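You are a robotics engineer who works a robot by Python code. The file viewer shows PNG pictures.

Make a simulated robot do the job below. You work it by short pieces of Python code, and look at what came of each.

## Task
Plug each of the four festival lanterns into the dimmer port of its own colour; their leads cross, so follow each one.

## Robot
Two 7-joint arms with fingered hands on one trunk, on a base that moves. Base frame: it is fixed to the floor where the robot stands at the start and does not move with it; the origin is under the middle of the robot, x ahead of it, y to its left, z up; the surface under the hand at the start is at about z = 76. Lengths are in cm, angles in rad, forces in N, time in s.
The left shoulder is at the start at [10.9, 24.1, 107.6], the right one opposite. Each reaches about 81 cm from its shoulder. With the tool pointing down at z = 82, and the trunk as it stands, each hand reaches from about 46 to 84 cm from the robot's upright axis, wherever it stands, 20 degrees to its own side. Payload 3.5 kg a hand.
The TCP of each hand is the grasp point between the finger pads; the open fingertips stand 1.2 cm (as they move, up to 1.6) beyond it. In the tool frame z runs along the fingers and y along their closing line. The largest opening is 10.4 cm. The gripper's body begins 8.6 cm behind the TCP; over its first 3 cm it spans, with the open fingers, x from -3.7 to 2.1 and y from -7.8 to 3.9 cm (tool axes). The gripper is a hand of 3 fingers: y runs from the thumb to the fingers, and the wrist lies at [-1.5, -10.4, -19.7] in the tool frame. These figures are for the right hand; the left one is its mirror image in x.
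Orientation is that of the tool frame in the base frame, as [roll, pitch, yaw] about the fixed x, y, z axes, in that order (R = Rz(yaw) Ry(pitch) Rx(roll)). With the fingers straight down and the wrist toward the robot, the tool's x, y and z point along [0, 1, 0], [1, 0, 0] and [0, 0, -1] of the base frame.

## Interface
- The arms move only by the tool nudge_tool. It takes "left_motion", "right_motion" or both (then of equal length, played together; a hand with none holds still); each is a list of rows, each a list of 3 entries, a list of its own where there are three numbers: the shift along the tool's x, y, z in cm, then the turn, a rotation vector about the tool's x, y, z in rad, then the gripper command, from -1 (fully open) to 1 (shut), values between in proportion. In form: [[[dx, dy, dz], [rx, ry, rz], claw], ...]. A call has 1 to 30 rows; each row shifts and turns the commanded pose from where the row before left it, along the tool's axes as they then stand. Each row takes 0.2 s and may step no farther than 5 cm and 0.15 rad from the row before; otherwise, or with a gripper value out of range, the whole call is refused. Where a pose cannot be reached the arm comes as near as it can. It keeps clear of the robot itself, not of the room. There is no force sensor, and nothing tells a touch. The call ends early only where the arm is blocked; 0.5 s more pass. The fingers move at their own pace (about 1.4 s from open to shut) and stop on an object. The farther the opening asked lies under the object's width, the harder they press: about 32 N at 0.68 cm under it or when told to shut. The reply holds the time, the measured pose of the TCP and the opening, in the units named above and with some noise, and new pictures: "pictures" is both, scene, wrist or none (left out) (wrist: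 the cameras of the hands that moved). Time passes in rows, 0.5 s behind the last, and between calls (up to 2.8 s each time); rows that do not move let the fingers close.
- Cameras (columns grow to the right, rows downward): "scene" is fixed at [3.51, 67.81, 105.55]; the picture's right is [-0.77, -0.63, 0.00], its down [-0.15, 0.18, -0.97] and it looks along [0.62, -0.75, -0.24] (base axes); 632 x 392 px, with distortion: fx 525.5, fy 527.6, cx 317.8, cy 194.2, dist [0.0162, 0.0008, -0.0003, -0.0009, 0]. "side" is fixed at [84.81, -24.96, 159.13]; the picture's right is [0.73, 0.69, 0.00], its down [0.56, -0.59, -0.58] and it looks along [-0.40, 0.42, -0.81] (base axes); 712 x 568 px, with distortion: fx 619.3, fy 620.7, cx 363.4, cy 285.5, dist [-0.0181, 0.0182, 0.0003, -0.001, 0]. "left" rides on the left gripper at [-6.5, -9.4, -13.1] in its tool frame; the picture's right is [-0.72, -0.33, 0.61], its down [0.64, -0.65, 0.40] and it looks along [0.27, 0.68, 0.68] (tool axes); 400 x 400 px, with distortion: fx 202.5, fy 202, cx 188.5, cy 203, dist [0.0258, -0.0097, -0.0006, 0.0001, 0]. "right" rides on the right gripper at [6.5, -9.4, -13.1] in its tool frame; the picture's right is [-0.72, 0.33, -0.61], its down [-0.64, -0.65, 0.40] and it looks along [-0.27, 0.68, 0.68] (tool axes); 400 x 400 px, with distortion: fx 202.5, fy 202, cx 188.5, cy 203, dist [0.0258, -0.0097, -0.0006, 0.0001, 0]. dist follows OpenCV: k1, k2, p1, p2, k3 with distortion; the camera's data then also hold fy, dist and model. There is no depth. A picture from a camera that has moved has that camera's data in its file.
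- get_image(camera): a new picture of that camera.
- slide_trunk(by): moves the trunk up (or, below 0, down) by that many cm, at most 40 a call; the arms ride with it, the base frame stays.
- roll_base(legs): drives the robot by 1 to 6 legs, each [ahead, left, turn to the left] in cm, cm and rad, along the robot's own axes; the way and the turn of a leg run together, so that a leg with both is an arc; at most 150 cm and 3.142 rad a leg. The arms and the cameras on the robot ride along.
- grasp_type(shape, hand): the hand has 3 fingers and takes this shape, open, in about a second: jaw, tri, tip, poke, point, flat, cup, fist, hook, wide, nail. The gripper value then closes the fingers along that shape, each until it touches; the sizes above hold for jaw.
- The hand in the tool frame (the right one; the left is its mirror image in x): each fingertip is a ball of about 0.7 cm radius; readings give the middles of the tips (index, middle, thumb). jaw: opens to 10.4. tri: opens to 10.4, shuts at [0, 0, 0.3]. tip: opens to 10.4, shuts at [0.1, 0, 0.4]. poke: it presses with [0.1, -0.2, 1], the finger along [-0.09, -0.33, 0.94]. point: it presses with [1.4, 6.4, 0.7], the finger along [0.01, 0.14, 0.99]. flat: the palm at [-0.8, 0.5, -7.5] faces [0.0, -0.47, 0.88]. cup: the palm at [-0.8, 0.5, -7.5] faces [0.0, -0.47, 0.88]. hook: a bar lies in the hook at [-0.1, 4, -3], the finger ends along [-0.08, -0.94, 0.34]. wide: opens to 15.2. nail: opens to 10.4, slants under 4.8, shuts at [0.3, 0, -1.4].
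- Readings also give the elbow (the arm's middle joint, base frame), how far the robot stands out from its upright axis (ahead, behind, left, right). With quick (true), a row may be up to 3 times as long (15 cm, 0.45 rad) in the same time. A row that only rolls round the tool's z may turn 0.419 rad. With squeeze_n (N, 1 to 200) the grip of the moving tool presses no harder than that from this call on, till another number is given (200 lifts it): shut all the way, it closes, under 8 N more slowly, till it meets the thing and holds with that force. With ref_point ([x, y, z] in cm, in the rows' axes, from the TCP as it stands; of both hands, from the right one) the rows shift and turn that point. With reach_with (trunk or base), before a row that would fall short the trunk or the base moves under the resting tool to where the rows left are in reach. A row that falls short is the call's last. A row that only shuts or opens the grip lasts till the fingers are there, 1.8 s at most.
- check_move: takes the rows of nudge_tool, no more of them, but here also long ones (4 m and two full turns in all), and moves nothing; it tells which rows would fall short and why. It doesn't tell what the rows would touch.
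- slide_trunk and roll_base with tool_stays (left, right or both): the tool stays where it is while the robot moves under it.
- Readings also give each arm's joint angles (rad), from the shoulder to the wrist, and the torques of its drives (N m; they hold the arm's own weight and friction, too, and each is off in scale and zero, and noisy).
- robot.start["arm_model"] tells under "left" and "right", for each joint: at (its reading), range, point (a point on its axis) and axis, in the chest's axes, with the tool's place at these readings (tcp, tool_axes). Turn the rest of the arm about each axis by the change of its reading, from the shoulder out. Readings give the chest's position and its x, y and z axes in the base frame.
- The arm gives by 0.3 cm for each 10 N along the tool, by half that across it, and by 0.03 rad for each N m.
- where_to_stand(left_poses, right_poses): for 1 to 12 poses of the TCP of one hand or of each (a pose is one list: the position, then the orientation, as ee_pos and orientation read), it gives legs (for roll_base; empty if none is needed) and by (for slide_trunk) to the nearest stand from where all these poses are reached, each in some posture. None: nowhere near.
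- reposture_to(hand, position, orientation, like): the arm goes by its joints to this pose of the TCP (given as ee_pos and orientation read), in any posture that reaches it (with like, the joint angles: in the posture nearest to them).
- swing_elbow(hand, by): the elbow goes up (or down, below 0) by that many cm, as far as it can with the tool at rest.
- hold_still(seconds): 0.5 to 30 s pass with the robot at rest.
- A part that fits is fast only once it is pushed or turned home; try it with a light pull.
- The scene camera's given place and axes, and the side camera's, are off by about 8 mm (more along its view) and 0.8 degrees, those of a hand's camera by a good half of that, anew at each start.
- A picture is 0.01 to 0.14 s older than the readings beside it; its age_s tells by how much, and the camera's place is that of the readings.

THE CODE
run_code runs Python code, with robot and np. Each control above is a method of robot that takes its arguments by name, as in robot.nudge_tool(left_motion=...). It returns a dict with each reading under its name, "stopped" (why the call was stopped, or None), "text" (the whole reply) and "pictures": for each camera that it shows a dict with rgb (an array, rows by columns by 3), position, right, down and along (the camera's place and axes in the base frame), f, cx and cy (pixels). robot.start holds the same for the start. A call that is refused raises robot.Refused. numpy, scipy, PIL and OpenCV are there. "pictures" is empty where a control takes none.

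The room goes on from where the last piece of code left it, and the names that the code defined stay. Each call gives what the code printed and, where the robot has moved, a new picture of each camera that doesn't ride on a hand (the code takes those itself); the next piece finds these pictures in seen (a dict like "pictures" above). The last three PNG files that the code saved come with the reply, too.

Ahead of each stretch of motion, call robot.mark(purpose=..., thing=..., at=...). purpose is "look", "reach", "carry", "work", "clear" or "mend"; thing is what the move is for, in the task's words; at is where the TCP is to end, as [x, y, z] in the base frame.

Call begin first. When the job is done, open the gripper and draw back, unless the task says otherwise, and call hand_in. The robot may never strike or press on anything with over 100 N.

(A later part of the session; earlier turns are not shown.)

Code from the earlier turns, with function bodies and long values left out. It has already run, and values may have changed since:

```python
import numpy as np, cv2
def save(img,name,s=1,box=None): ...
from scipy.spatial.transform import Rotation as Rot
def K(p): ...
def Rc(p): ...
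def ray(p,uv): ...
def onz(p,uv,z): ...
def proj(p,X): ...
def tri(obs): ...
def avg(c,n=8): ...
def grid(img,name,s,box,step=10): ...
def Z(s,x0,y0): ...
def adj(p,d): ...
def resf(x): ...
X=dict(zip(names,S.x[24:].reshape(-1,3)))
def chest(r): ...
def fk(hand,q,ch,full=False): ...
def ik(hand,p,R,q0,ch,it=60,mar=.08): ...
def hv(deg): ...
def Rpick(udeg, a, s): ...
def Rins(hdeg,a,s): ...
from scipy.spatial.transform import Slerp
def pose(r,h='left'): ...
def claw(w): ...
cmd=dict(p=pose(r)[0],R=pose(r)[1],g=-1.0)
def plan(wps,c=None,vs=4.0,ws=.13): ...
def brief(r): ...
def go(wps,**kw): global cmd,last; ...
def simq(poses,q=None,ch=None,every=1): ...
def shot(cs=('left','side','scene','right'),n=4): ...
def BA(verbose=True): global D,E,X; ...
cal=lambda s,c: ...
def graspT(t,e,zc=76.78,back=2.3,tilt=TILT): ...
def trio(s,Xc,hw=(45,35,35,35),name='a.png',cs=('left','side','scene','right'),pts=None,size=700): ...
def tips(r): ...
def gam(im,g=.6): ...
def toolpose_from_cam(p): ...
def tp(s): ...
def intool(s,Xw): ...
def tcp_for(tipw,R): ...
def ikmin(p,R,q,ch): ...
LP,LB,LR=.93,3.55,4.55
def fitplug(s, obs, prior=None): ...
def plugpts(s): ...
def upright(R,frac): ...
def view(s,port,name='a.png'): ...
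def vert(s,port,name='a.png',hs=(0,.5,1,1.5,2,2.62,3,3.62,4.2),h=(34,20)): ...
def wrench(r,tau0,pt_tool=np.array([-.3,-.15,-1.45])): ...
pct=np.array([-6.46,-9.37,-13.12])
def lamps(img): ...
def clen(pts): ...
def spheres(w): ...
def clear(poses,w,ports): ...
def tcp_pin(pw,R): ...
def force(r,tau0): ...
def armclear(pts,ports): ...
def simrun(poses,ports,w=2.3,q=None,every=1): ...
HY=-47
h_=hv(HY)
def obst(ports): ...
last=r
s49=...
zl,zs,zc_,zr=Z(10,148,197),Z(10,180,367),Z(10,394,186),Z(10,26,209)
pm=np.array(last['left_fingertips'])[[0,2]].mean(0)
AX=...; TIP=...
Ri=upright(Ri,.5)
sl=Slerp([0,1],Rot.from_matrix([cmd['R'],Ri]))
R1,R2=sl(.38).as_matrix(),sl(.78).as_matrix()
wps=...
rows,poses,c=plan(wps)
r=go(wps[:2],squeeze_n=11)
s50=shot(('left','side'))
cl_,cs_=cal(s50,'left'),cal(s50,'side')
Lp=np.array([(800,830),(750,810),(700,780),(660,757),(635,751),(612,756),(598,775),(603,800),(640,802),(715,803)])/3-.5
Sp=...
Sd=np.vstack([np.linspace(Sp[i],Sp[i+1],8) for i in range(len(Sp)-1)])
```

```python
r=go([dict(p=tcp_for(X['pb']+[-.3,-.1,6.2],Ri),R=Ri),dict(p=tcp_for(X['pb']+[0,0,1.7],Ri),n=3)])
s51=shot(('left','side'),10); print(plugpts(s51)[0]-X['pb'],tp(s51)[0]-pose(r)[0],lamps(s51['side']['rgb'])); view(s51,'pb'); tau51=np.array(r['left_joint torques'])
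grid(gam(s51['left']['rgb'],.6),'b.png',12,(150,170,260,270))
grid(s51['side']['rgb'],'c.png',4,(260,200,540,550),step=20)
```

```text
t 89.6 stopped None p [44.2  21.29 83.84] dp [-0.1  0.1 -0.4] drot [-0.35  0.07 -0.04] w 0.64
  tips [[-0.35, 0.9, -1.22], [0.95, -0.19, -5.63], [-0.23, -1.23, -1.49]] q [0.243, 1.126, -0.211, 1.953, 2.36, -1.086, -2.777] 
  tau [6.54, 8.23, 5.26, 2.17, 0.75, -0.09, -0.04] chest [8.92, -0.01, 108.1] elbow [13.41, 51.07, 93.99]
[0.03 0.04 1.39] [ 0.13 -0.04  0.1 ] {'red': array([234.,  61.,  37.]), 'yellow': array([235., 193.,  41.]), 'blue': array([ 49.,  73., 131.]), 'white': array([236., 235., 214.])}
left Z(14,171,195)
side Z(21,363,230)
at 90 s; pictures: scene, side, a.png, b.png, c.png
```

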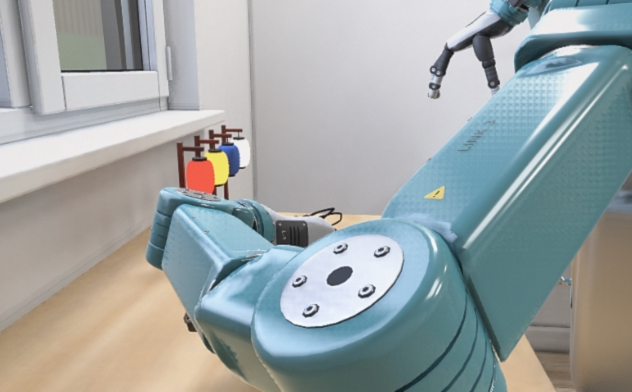

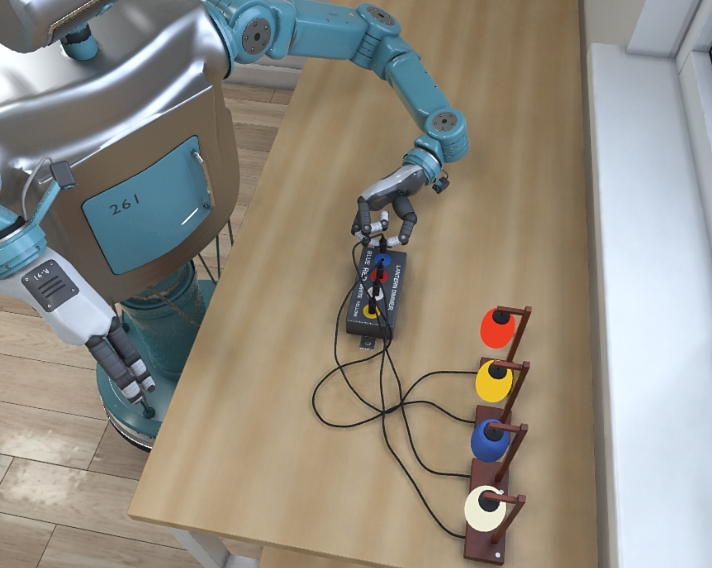

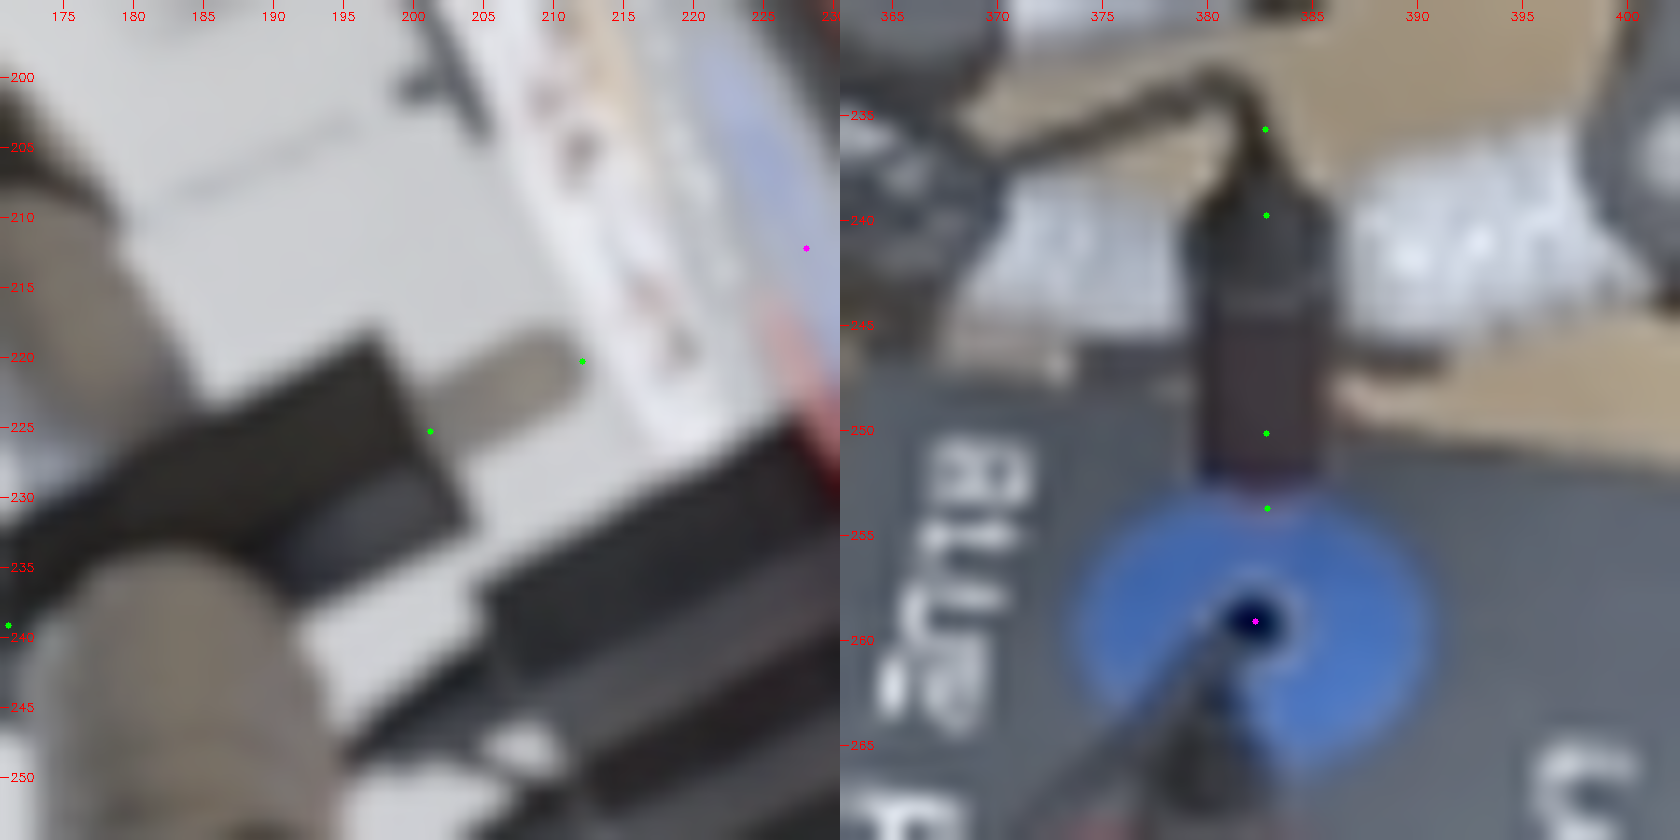

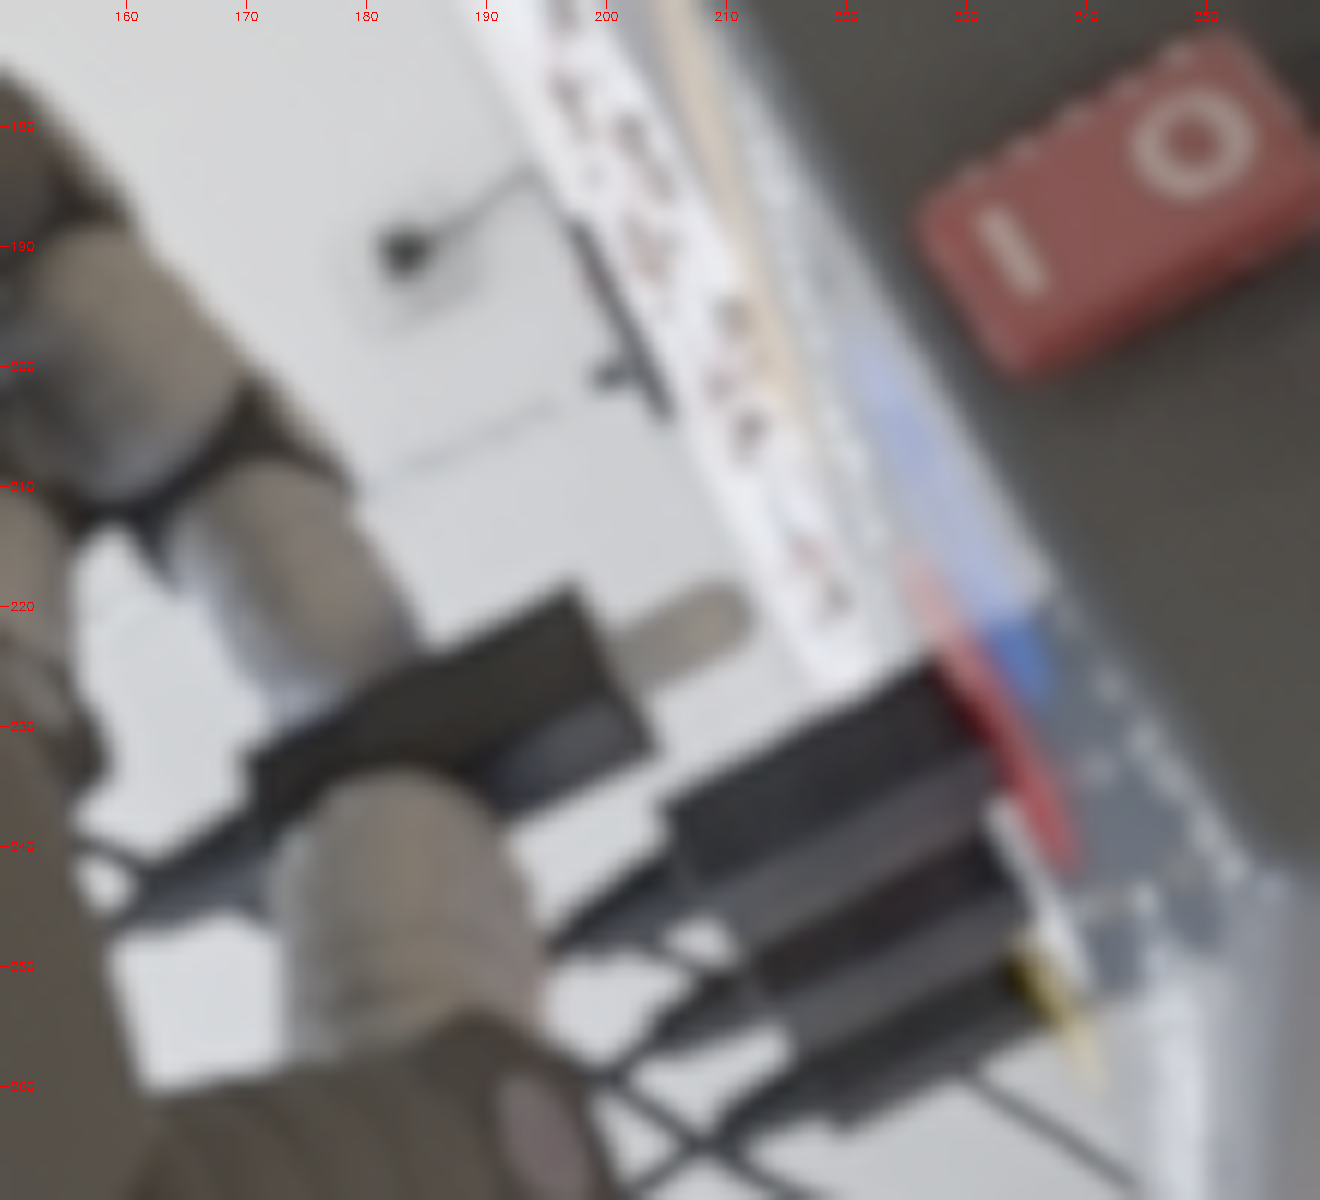

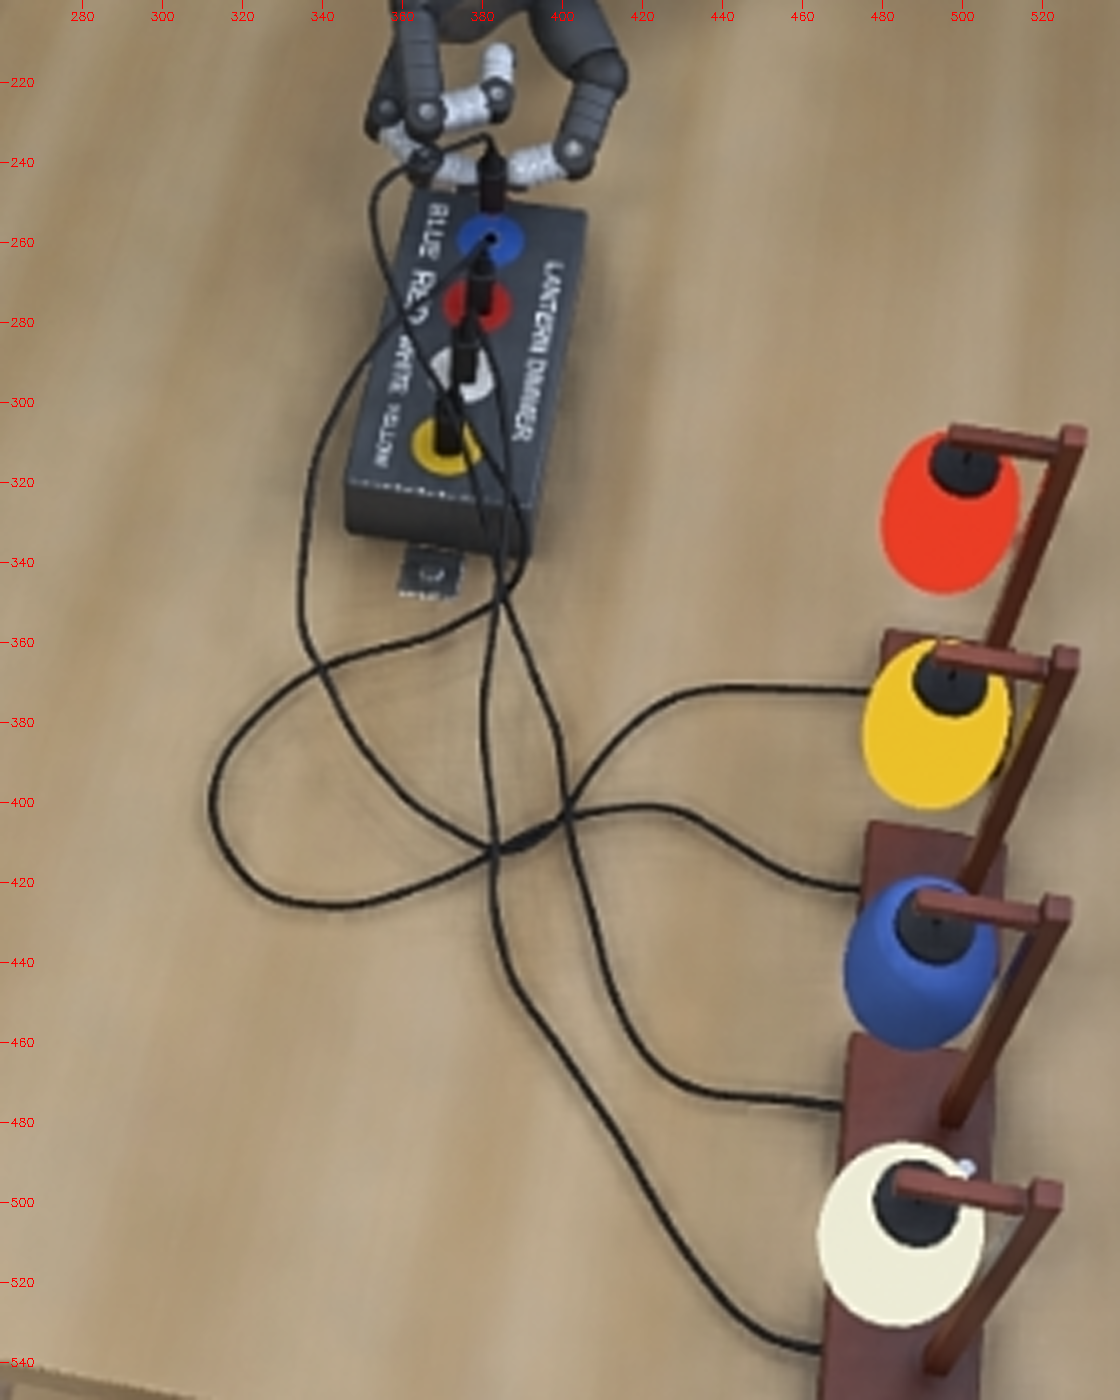

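```python
zb=Z(12,150,170); zs=Z(21,363,230)
pm=np.array(last['left_fingertips'])[[0,2]].mean(0)
TIP,AX=fitplug(s51,[('left',zb(752,603),0,.5),('left',zb(616,666),LP,.4),('left',zb(688,635),None,.3),('left',zb(125,915),LR,.8),
  ('side',zs(421+2,428),LP,.5),('side',zs(425+2,512),0,.8),('side',zs(420+2,280),None,.4),('side',zs(412+2,150),None,.7)],pm)
R_=upright(cmd['R'],.7)
offs=tp(s51)[0]-cmd['p']; print('offs',offs,'cam z seated',(tcp_for(X['pb']-[0,0,LP],R_)+R_@pct)[2])
r=go([dict(p=tcp_for(X['pb']+[0,0,.22],R_)-offs,R=R_,n=3)])
s52=shot(('left','side'),10); print(plugpts(s52)[0]-X['pb'],tp(s52)[0]-pose(r)[0]); view(s52,'pb')
```

```text
res [-0.85  0.33  0.47  0.32 -0.33  0.47 -0.98  0.01  0.46 -0.21 -0.47 -0.04 -0.53 -0.64  0.28] 
tip [-2.79 -0.37 -0.5 ] axis [ 0.95  0.06 -0.3 ] world tip [43.55 22.52 81.5 ] world axis [ 0.02 -0.06  1.  ]
offs [ 0.02  0.06 -0.3 ] cam z seated 79.27001018108845
t 90.6 stopped None p [44.24 21.2  82.79] dp [-0.05 -0.04 -0.32] drot [ 0.16 -0.24 -0.23] w 0.64
  tips [[-0.35, 0.9, -1.22], [0.95, -0.19, -5.63], [-0.23, -1.23, -1.49]] q [0.199, 1.021, -0.141, 1.909, 2.306, -1.159, -2.793] 
  tau [6.31, 7.24, 5.01, 2.35, 0.83, -0.07, -0.15] chest [8.89, -0.01, 108.1] elbow [12.75, 49.38, 91.44]
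[-0.09  0.05  0.03] [-0.03  0.14 -0.16]
left Z(14,171,195)
side Z(21,362,235)
at 91 s; pictures: scene, side, a.png
```

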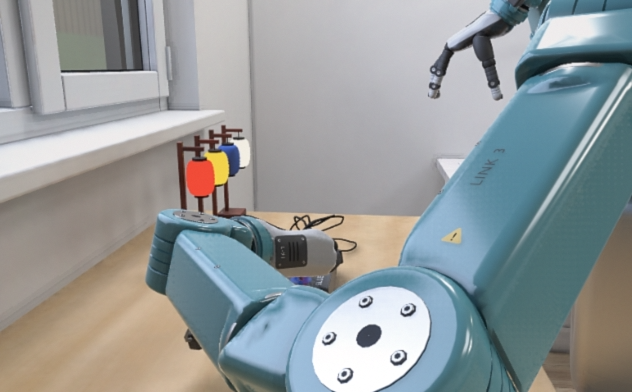

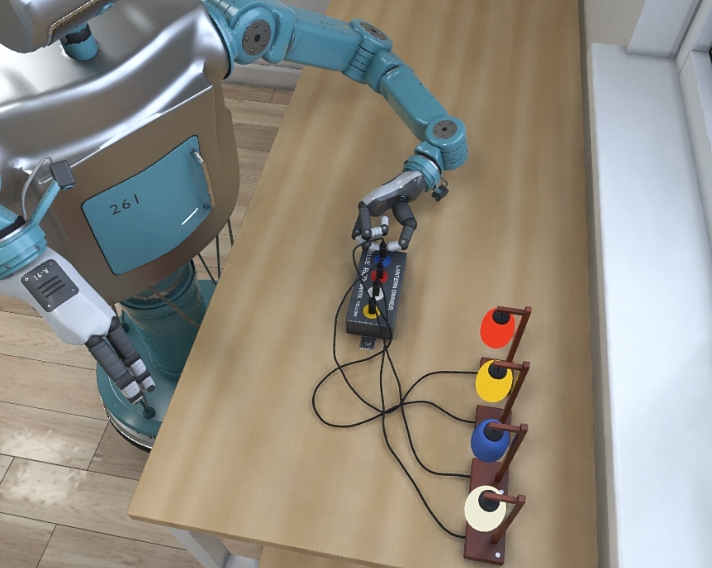

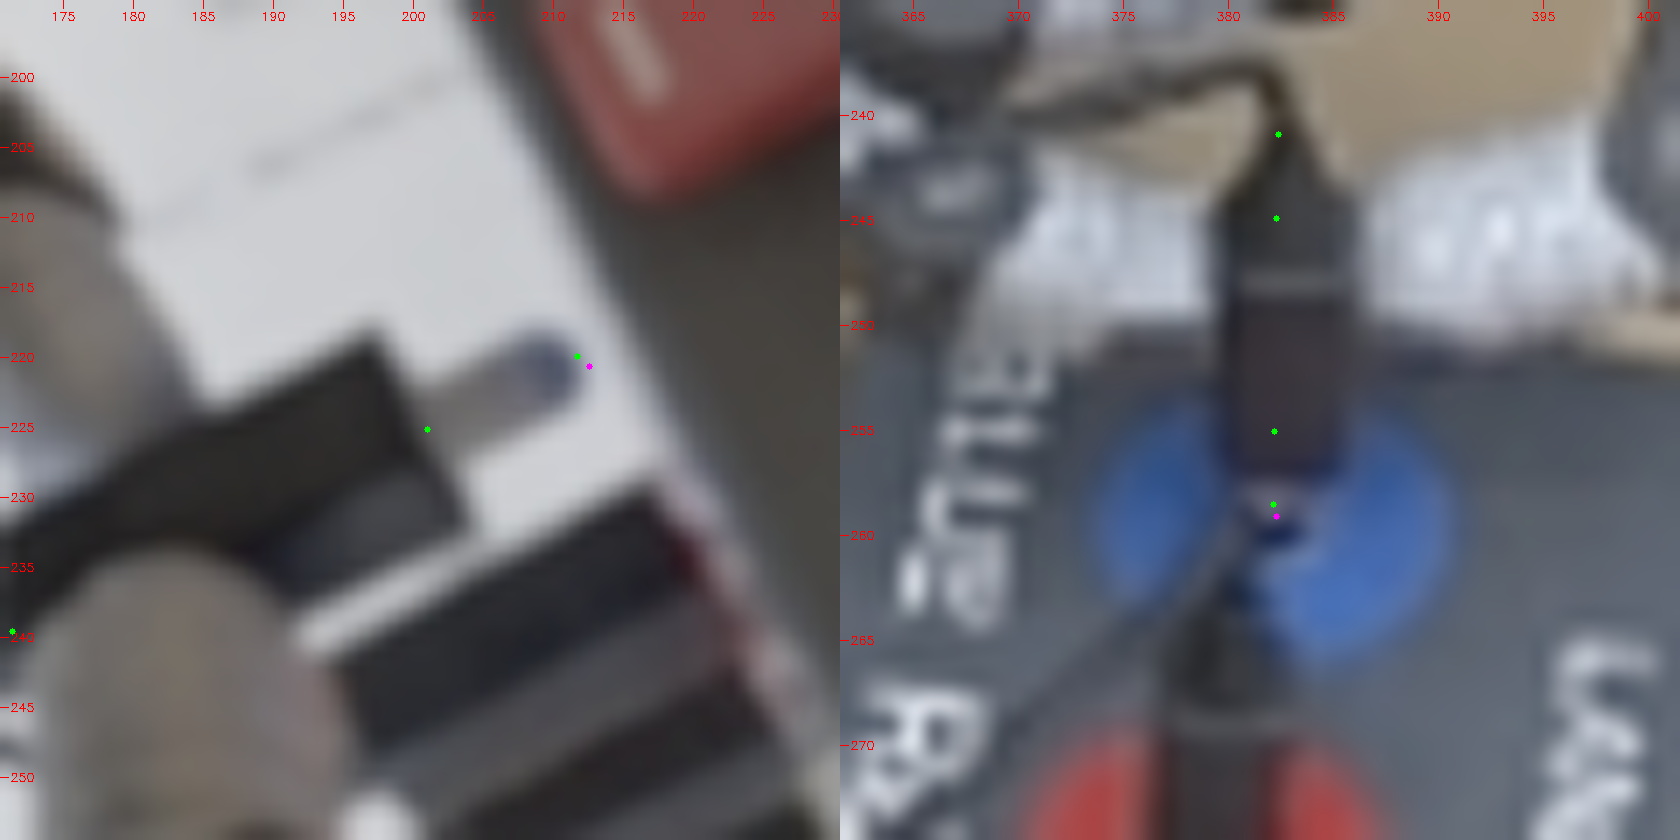

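```python
tau0=(tau51+np.array(r['left_joint torques']))/2
robot.mark(purpose='work',thing="blue lantern's plug",at=[float(v) for v in pose(r)[0]+[0,0,-1.2]])
r=go([dict(p=cmd['p']+[.05,-.04,-.62],n=2)]); F=force(r,tau0)
print(r['stopped'],pose(r)[0],cmd['p'],F)
if F[2]<4.5 and r['stopped'] is None:
    r=go([dict(n=2),dict(p=cmd['p']+[0,0,-1.25],n=4)],squeeze_n=22)
    F=force(r,tau0)
    print(r['stopped'],pose(r)[0],cmd['p'],F)
s=shot(['scene','side','left'],3)
print(lamps(s['side']['rgb']))
vert(s,'pb','v.png')
```

```text
t 91.5 stopped None p [44.13 21.15 82.3 ] dp [-0.21 -0.05 -0.19] drot [ 0.06 -0.16 -0.04] w 0.64
  tips [[-0.35, 0.9, -1.22], [0.95, -0.19, -5.63], [-0.27, -1.33, -1.49]] q [0.183, 0.967, -0.103, 1.901, 2.253, -1.197, -2.768] 
  tau [5.51, 7.56, 4.47, 2.28, 0.27, -0.21, 0.03] chest [8.88, -0.02, 108.12] elbow [12.47, 48.87, 90.31]
None [44.13 21.15 82.3 ] [44.34 21.2  82.49] [0.15 1.07 2.63]
t 93.0 stopped None p [44.2  21.13 81.45] dp [-0.14 -0.07  0.21] drot [ 0.04 -0.15 -0.2 ] w 0.42
  tips [[-0.39, 0.81, -1.37], [0.87, -0.13, -5.94], [-0.03, -1.2, -1.54]] q [0.185, 0.951, -0.113, 1.878, 2.244, -1.208, -2.791] 
  tau [2.41, 7.5, 3.1, -0.15, -1.14, -0.26, 0.11] chest [9.0, -0.04, 108.11] elbow [12.56, 48.46, 89.55]
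None [44.2  21.13 81.45] [44.34 21.2  81.24] [-0.45 -0.18 10.79]
{'red': array([234.,  60.,  37.]), 'yellow': array([234., 193.,  41.]), 'blue': array([ 65., 128., 239.]), 'white': array([235., 235., 212.])}
left Z(12,145,204)
side Z(21,363,233)
at 93 s; pictures: scene, side, v.png
```

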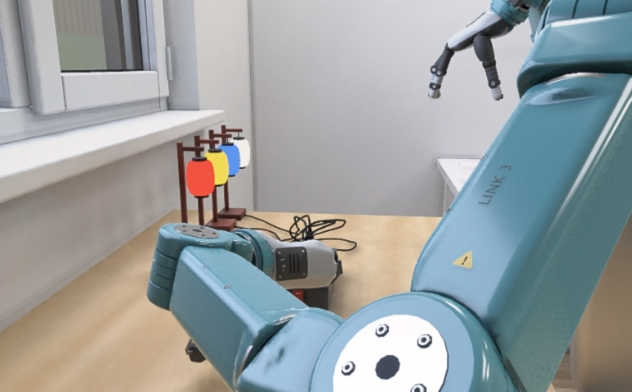

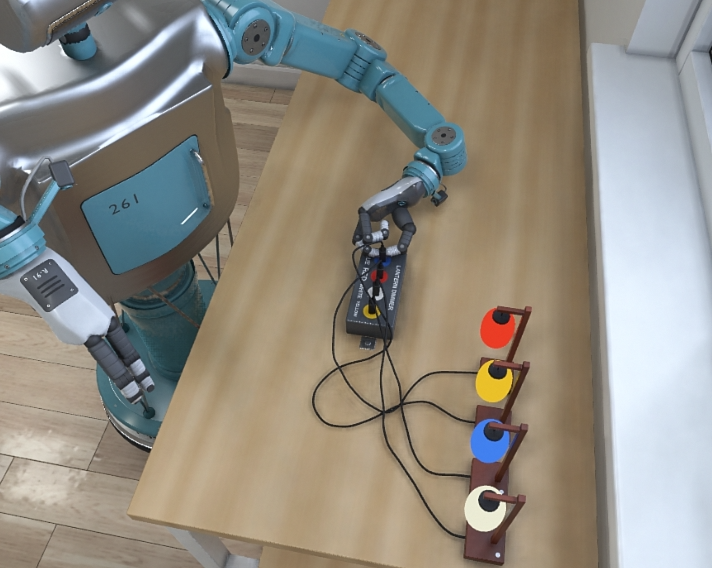

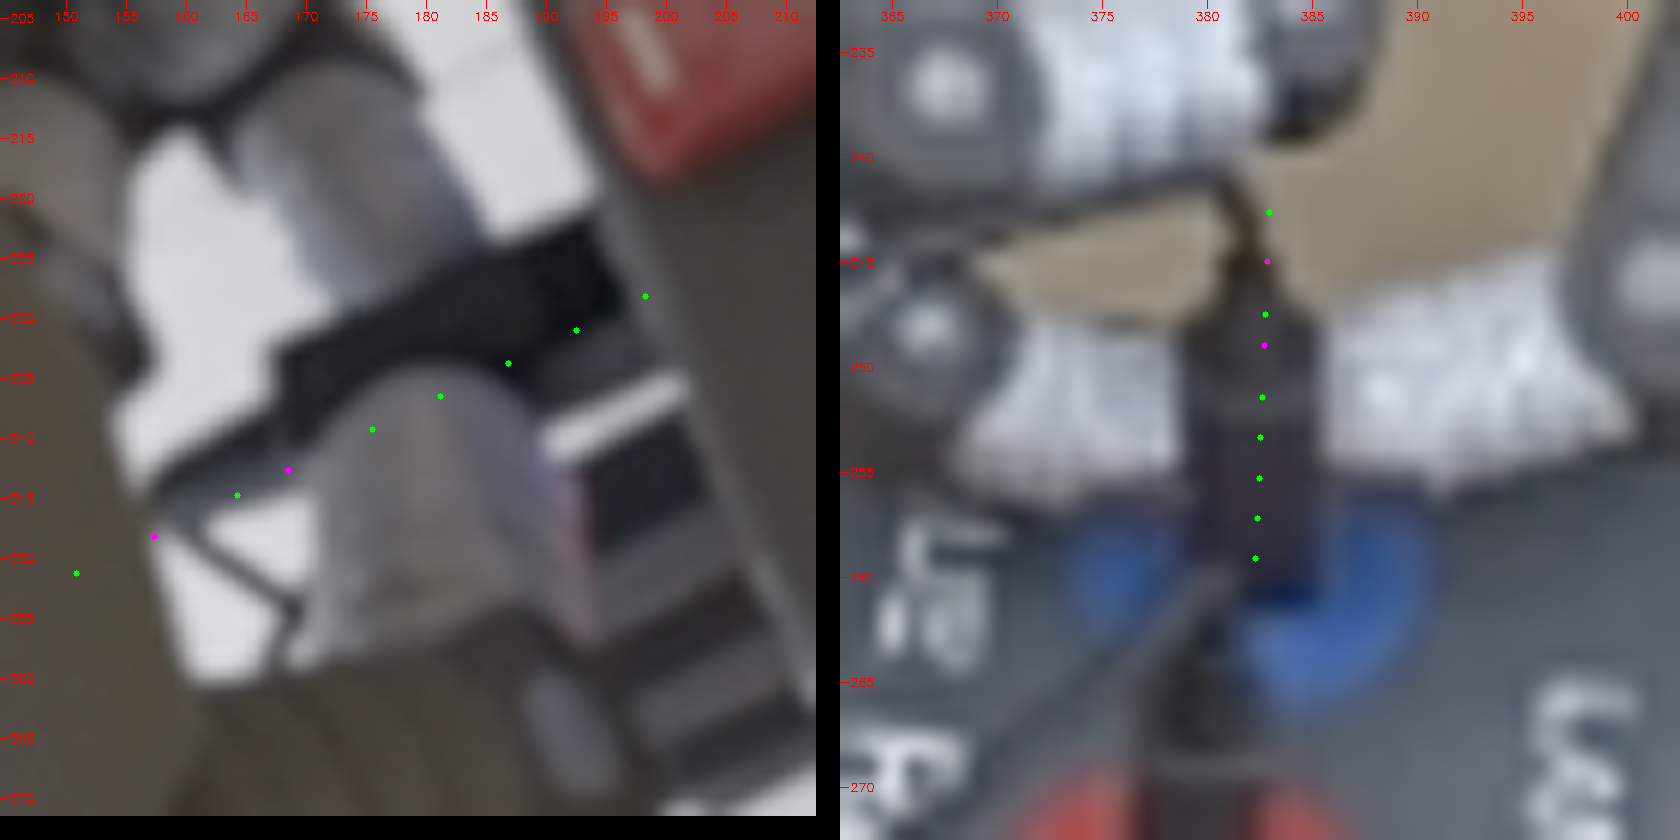

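```python
robot.mark(purpose='work',thing="blue lantern's plug",at=[float(v) for v in pose(r)[0]+[0,0,.4]])
r=go([dict(p=cmd['p']+[0,0,1.0],n=3)],squeeze_n=5)
F=force(r,tau0)
print(r['stopped'],pose(r)[0],cmd['p'],F)
s=shot(['scene','side','left'],3)
print(lamps(s['side']['rgb']))
vert(s,'pb','v.png')
```

```text
t 94.3 stopped None p [44.34 21.14 81.83] dp [-0.   -0.06 -0.41] drot [ 0.24 -0.16 -0.17] w 0.48
  tips [[-0.33, 0.78, -1.3], [0.91, -0.21, -5.84], [-0.41, -1.4, -1.54]] q [0.188, 0.955, -0.106, 1.888, 2.244, -1.206, -2.773] 
  tau [7.64, 6.49, 7.05, 4.19, 1.83, 0.31, -0.32] chest [9.02, 0.04, 108.05] elbow [12.4, 48.82, 89.9]
None [44.34 21.14 81.83] [44.34 21.2  82.24] [-1.27  3.04 -5.29]
{'red': array([234.,  61.,  37.]), 'yellow': array([235., 192.,  41.]), 'blue': array([ 65., 128., 239.]), 'white': array([236., 235., 213.])}
left Z(12,146,200)
side Z(21,363,233)
at 94 s; pictures: scene, side, v.png
```

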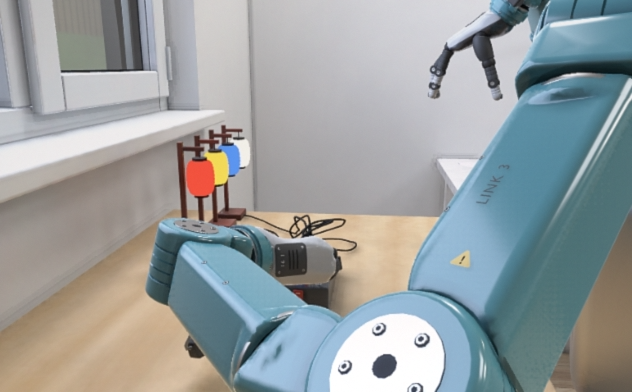

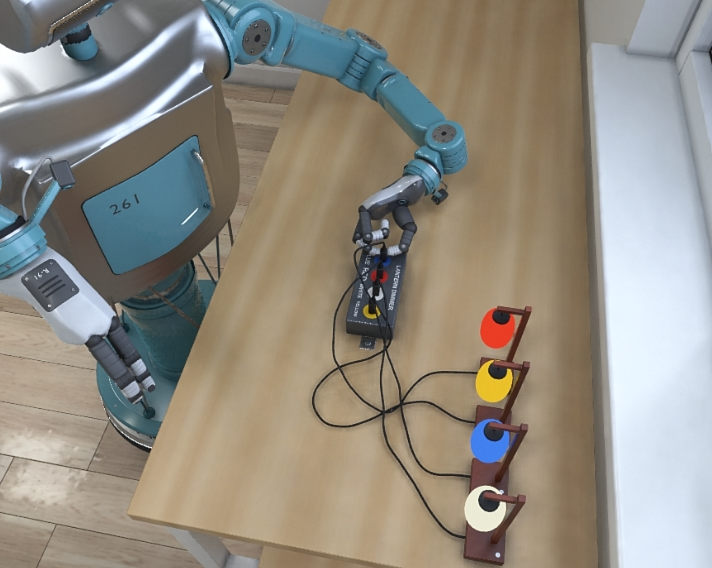

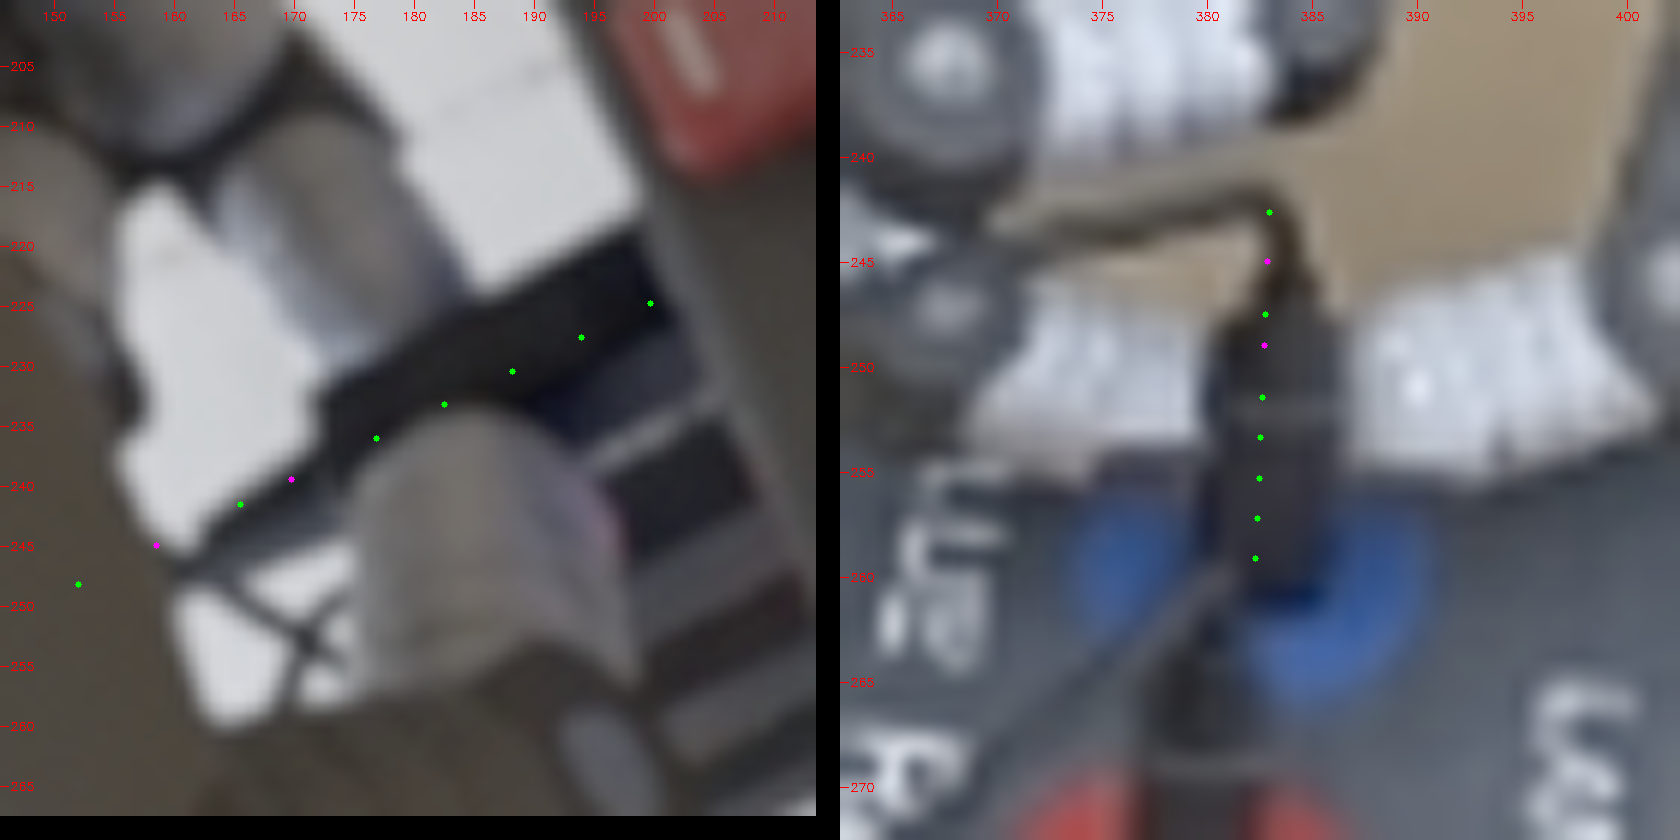

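```python
grid(s['side']['rgb'],'a.png',8,(330,195,430,305))
grid(s['left']['rgb'],'b.png',3,(0,0,400,400))
print(cmd, h_)
```

```text
{'p': array([44.34, 21.2 , 82.24]), 'R': array([[ 0.25, -0.73,  0.63],
       [-0.2 , -0.68, -0.71],
       [ 0.95,  0.05, -0.32]]), 'g': 1.0} [ 0.68 -0.73  0.  ]
at 94 s; pictures: a.png, b.png
```

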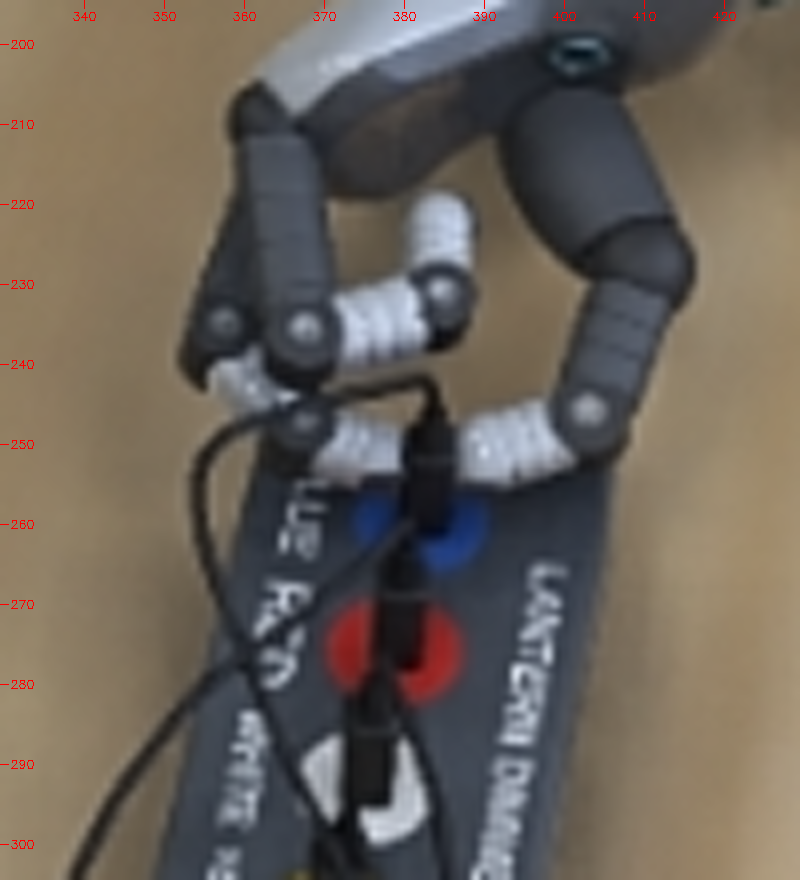

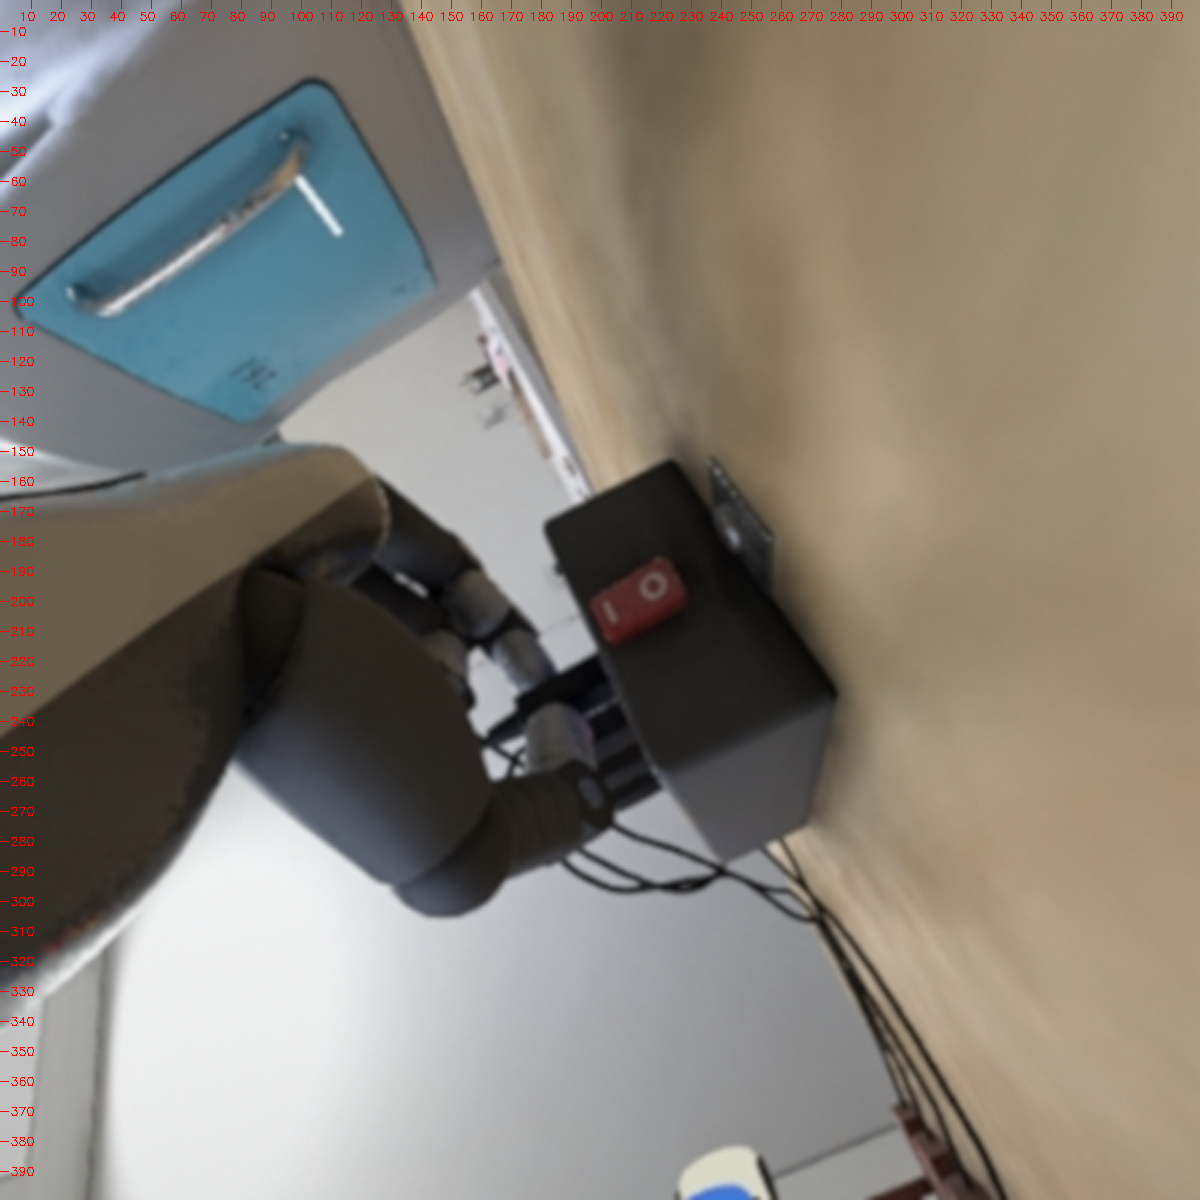

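```python
p=cmd['p'].copy()
w_rel=[dict(p=p+[0,0,-.2],g=claw(2.3),gnow=True,n=2),
       dict(p=p-2*h_+[0,0,.5],n=2),
       dict(p=p+[-2.2,5.0,2.2],n=2),
       dict(p=p+[-1.5,8.5,7.0],g=claw(6),n=2),
       dict(p=p+[0,10.5,14.0],g=-1,n=3)]
rows,poses,c=plan(w_rel)
ck=robot.check_move(left_motion=rows); print(ck['text'])
```

```text
every row is in reach
left fingertips at the last pose, as now bent (base frame): [[42.8, 32.3, 96.2], [41.0, 35.9, 98.7], [44.2, 33.9, 96.0]]
at 94 s; pictures: scene, side
```

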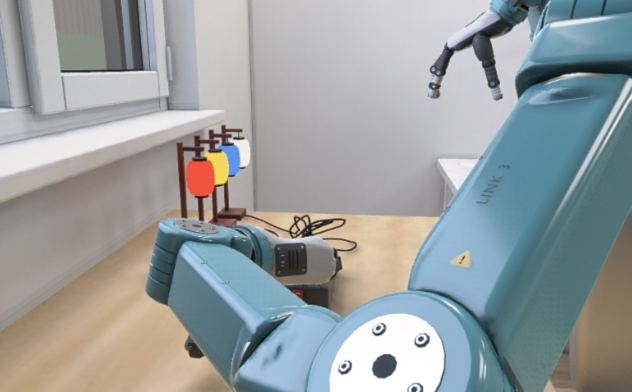

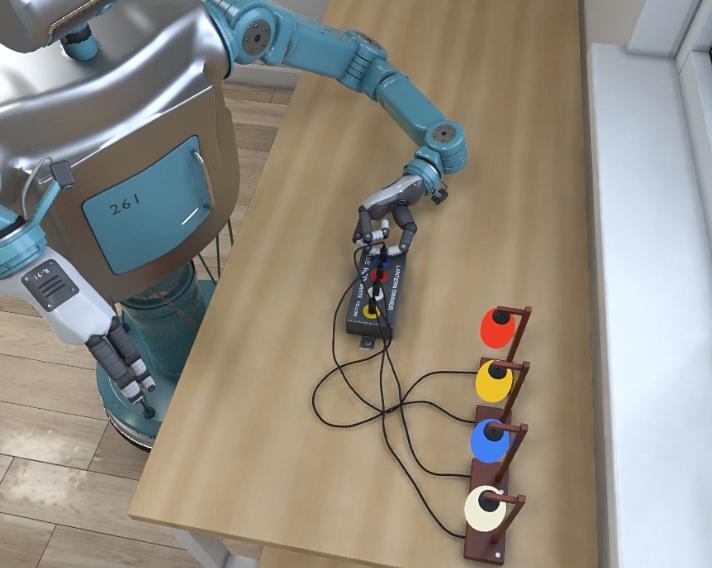

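```python
robot.mark(purpose='clear',thing="blue lantern's plug",at=[float(v) for v in p+[0,10.5,14.0]])
r=go(w_rel)
s=shot(['scene','side','left'],3)
print(lamps(s['side']['rgb']))
grid(s['side']['rgb'],'a.png',8,(325,225,425,360))
grid(s['left']['rgb'],'b.png',3,(0,0,400,400))
grid(s['scene']['rgb'],'c.png',6,(200,190,380,340))
```

```text
t 97.8 stopped None p [44.26 31.85 95.97] dp [-0.08  0.15 -0.27] drot [ 0.26 -0.18 -0.18] w 9.12
  tips [[-0.01, 5.4, 0.37], [0.84, -0.45, -4.77], [-0.01, -5.37, 0.3]] q [0.229, 1.089, 0.333, 1.791, 2.45, -1.55, -2.517] 
  tau [5.58, 9.2, 5.44, 2.07, 0.83, 0.17, -0.14] chest [9.01, 0.02, 108.04] elbow [13.31, 51.17, 94.34]
{'red': array([235.,  61.,  37.]), 'yellow': array([235., 194.,  41.]), 'blue': array([ 65., 128., 240.]), 'white': array([236., 235., 213.])}
at 100 s; pictures: scene, side, a.png, b.png, c.png
```

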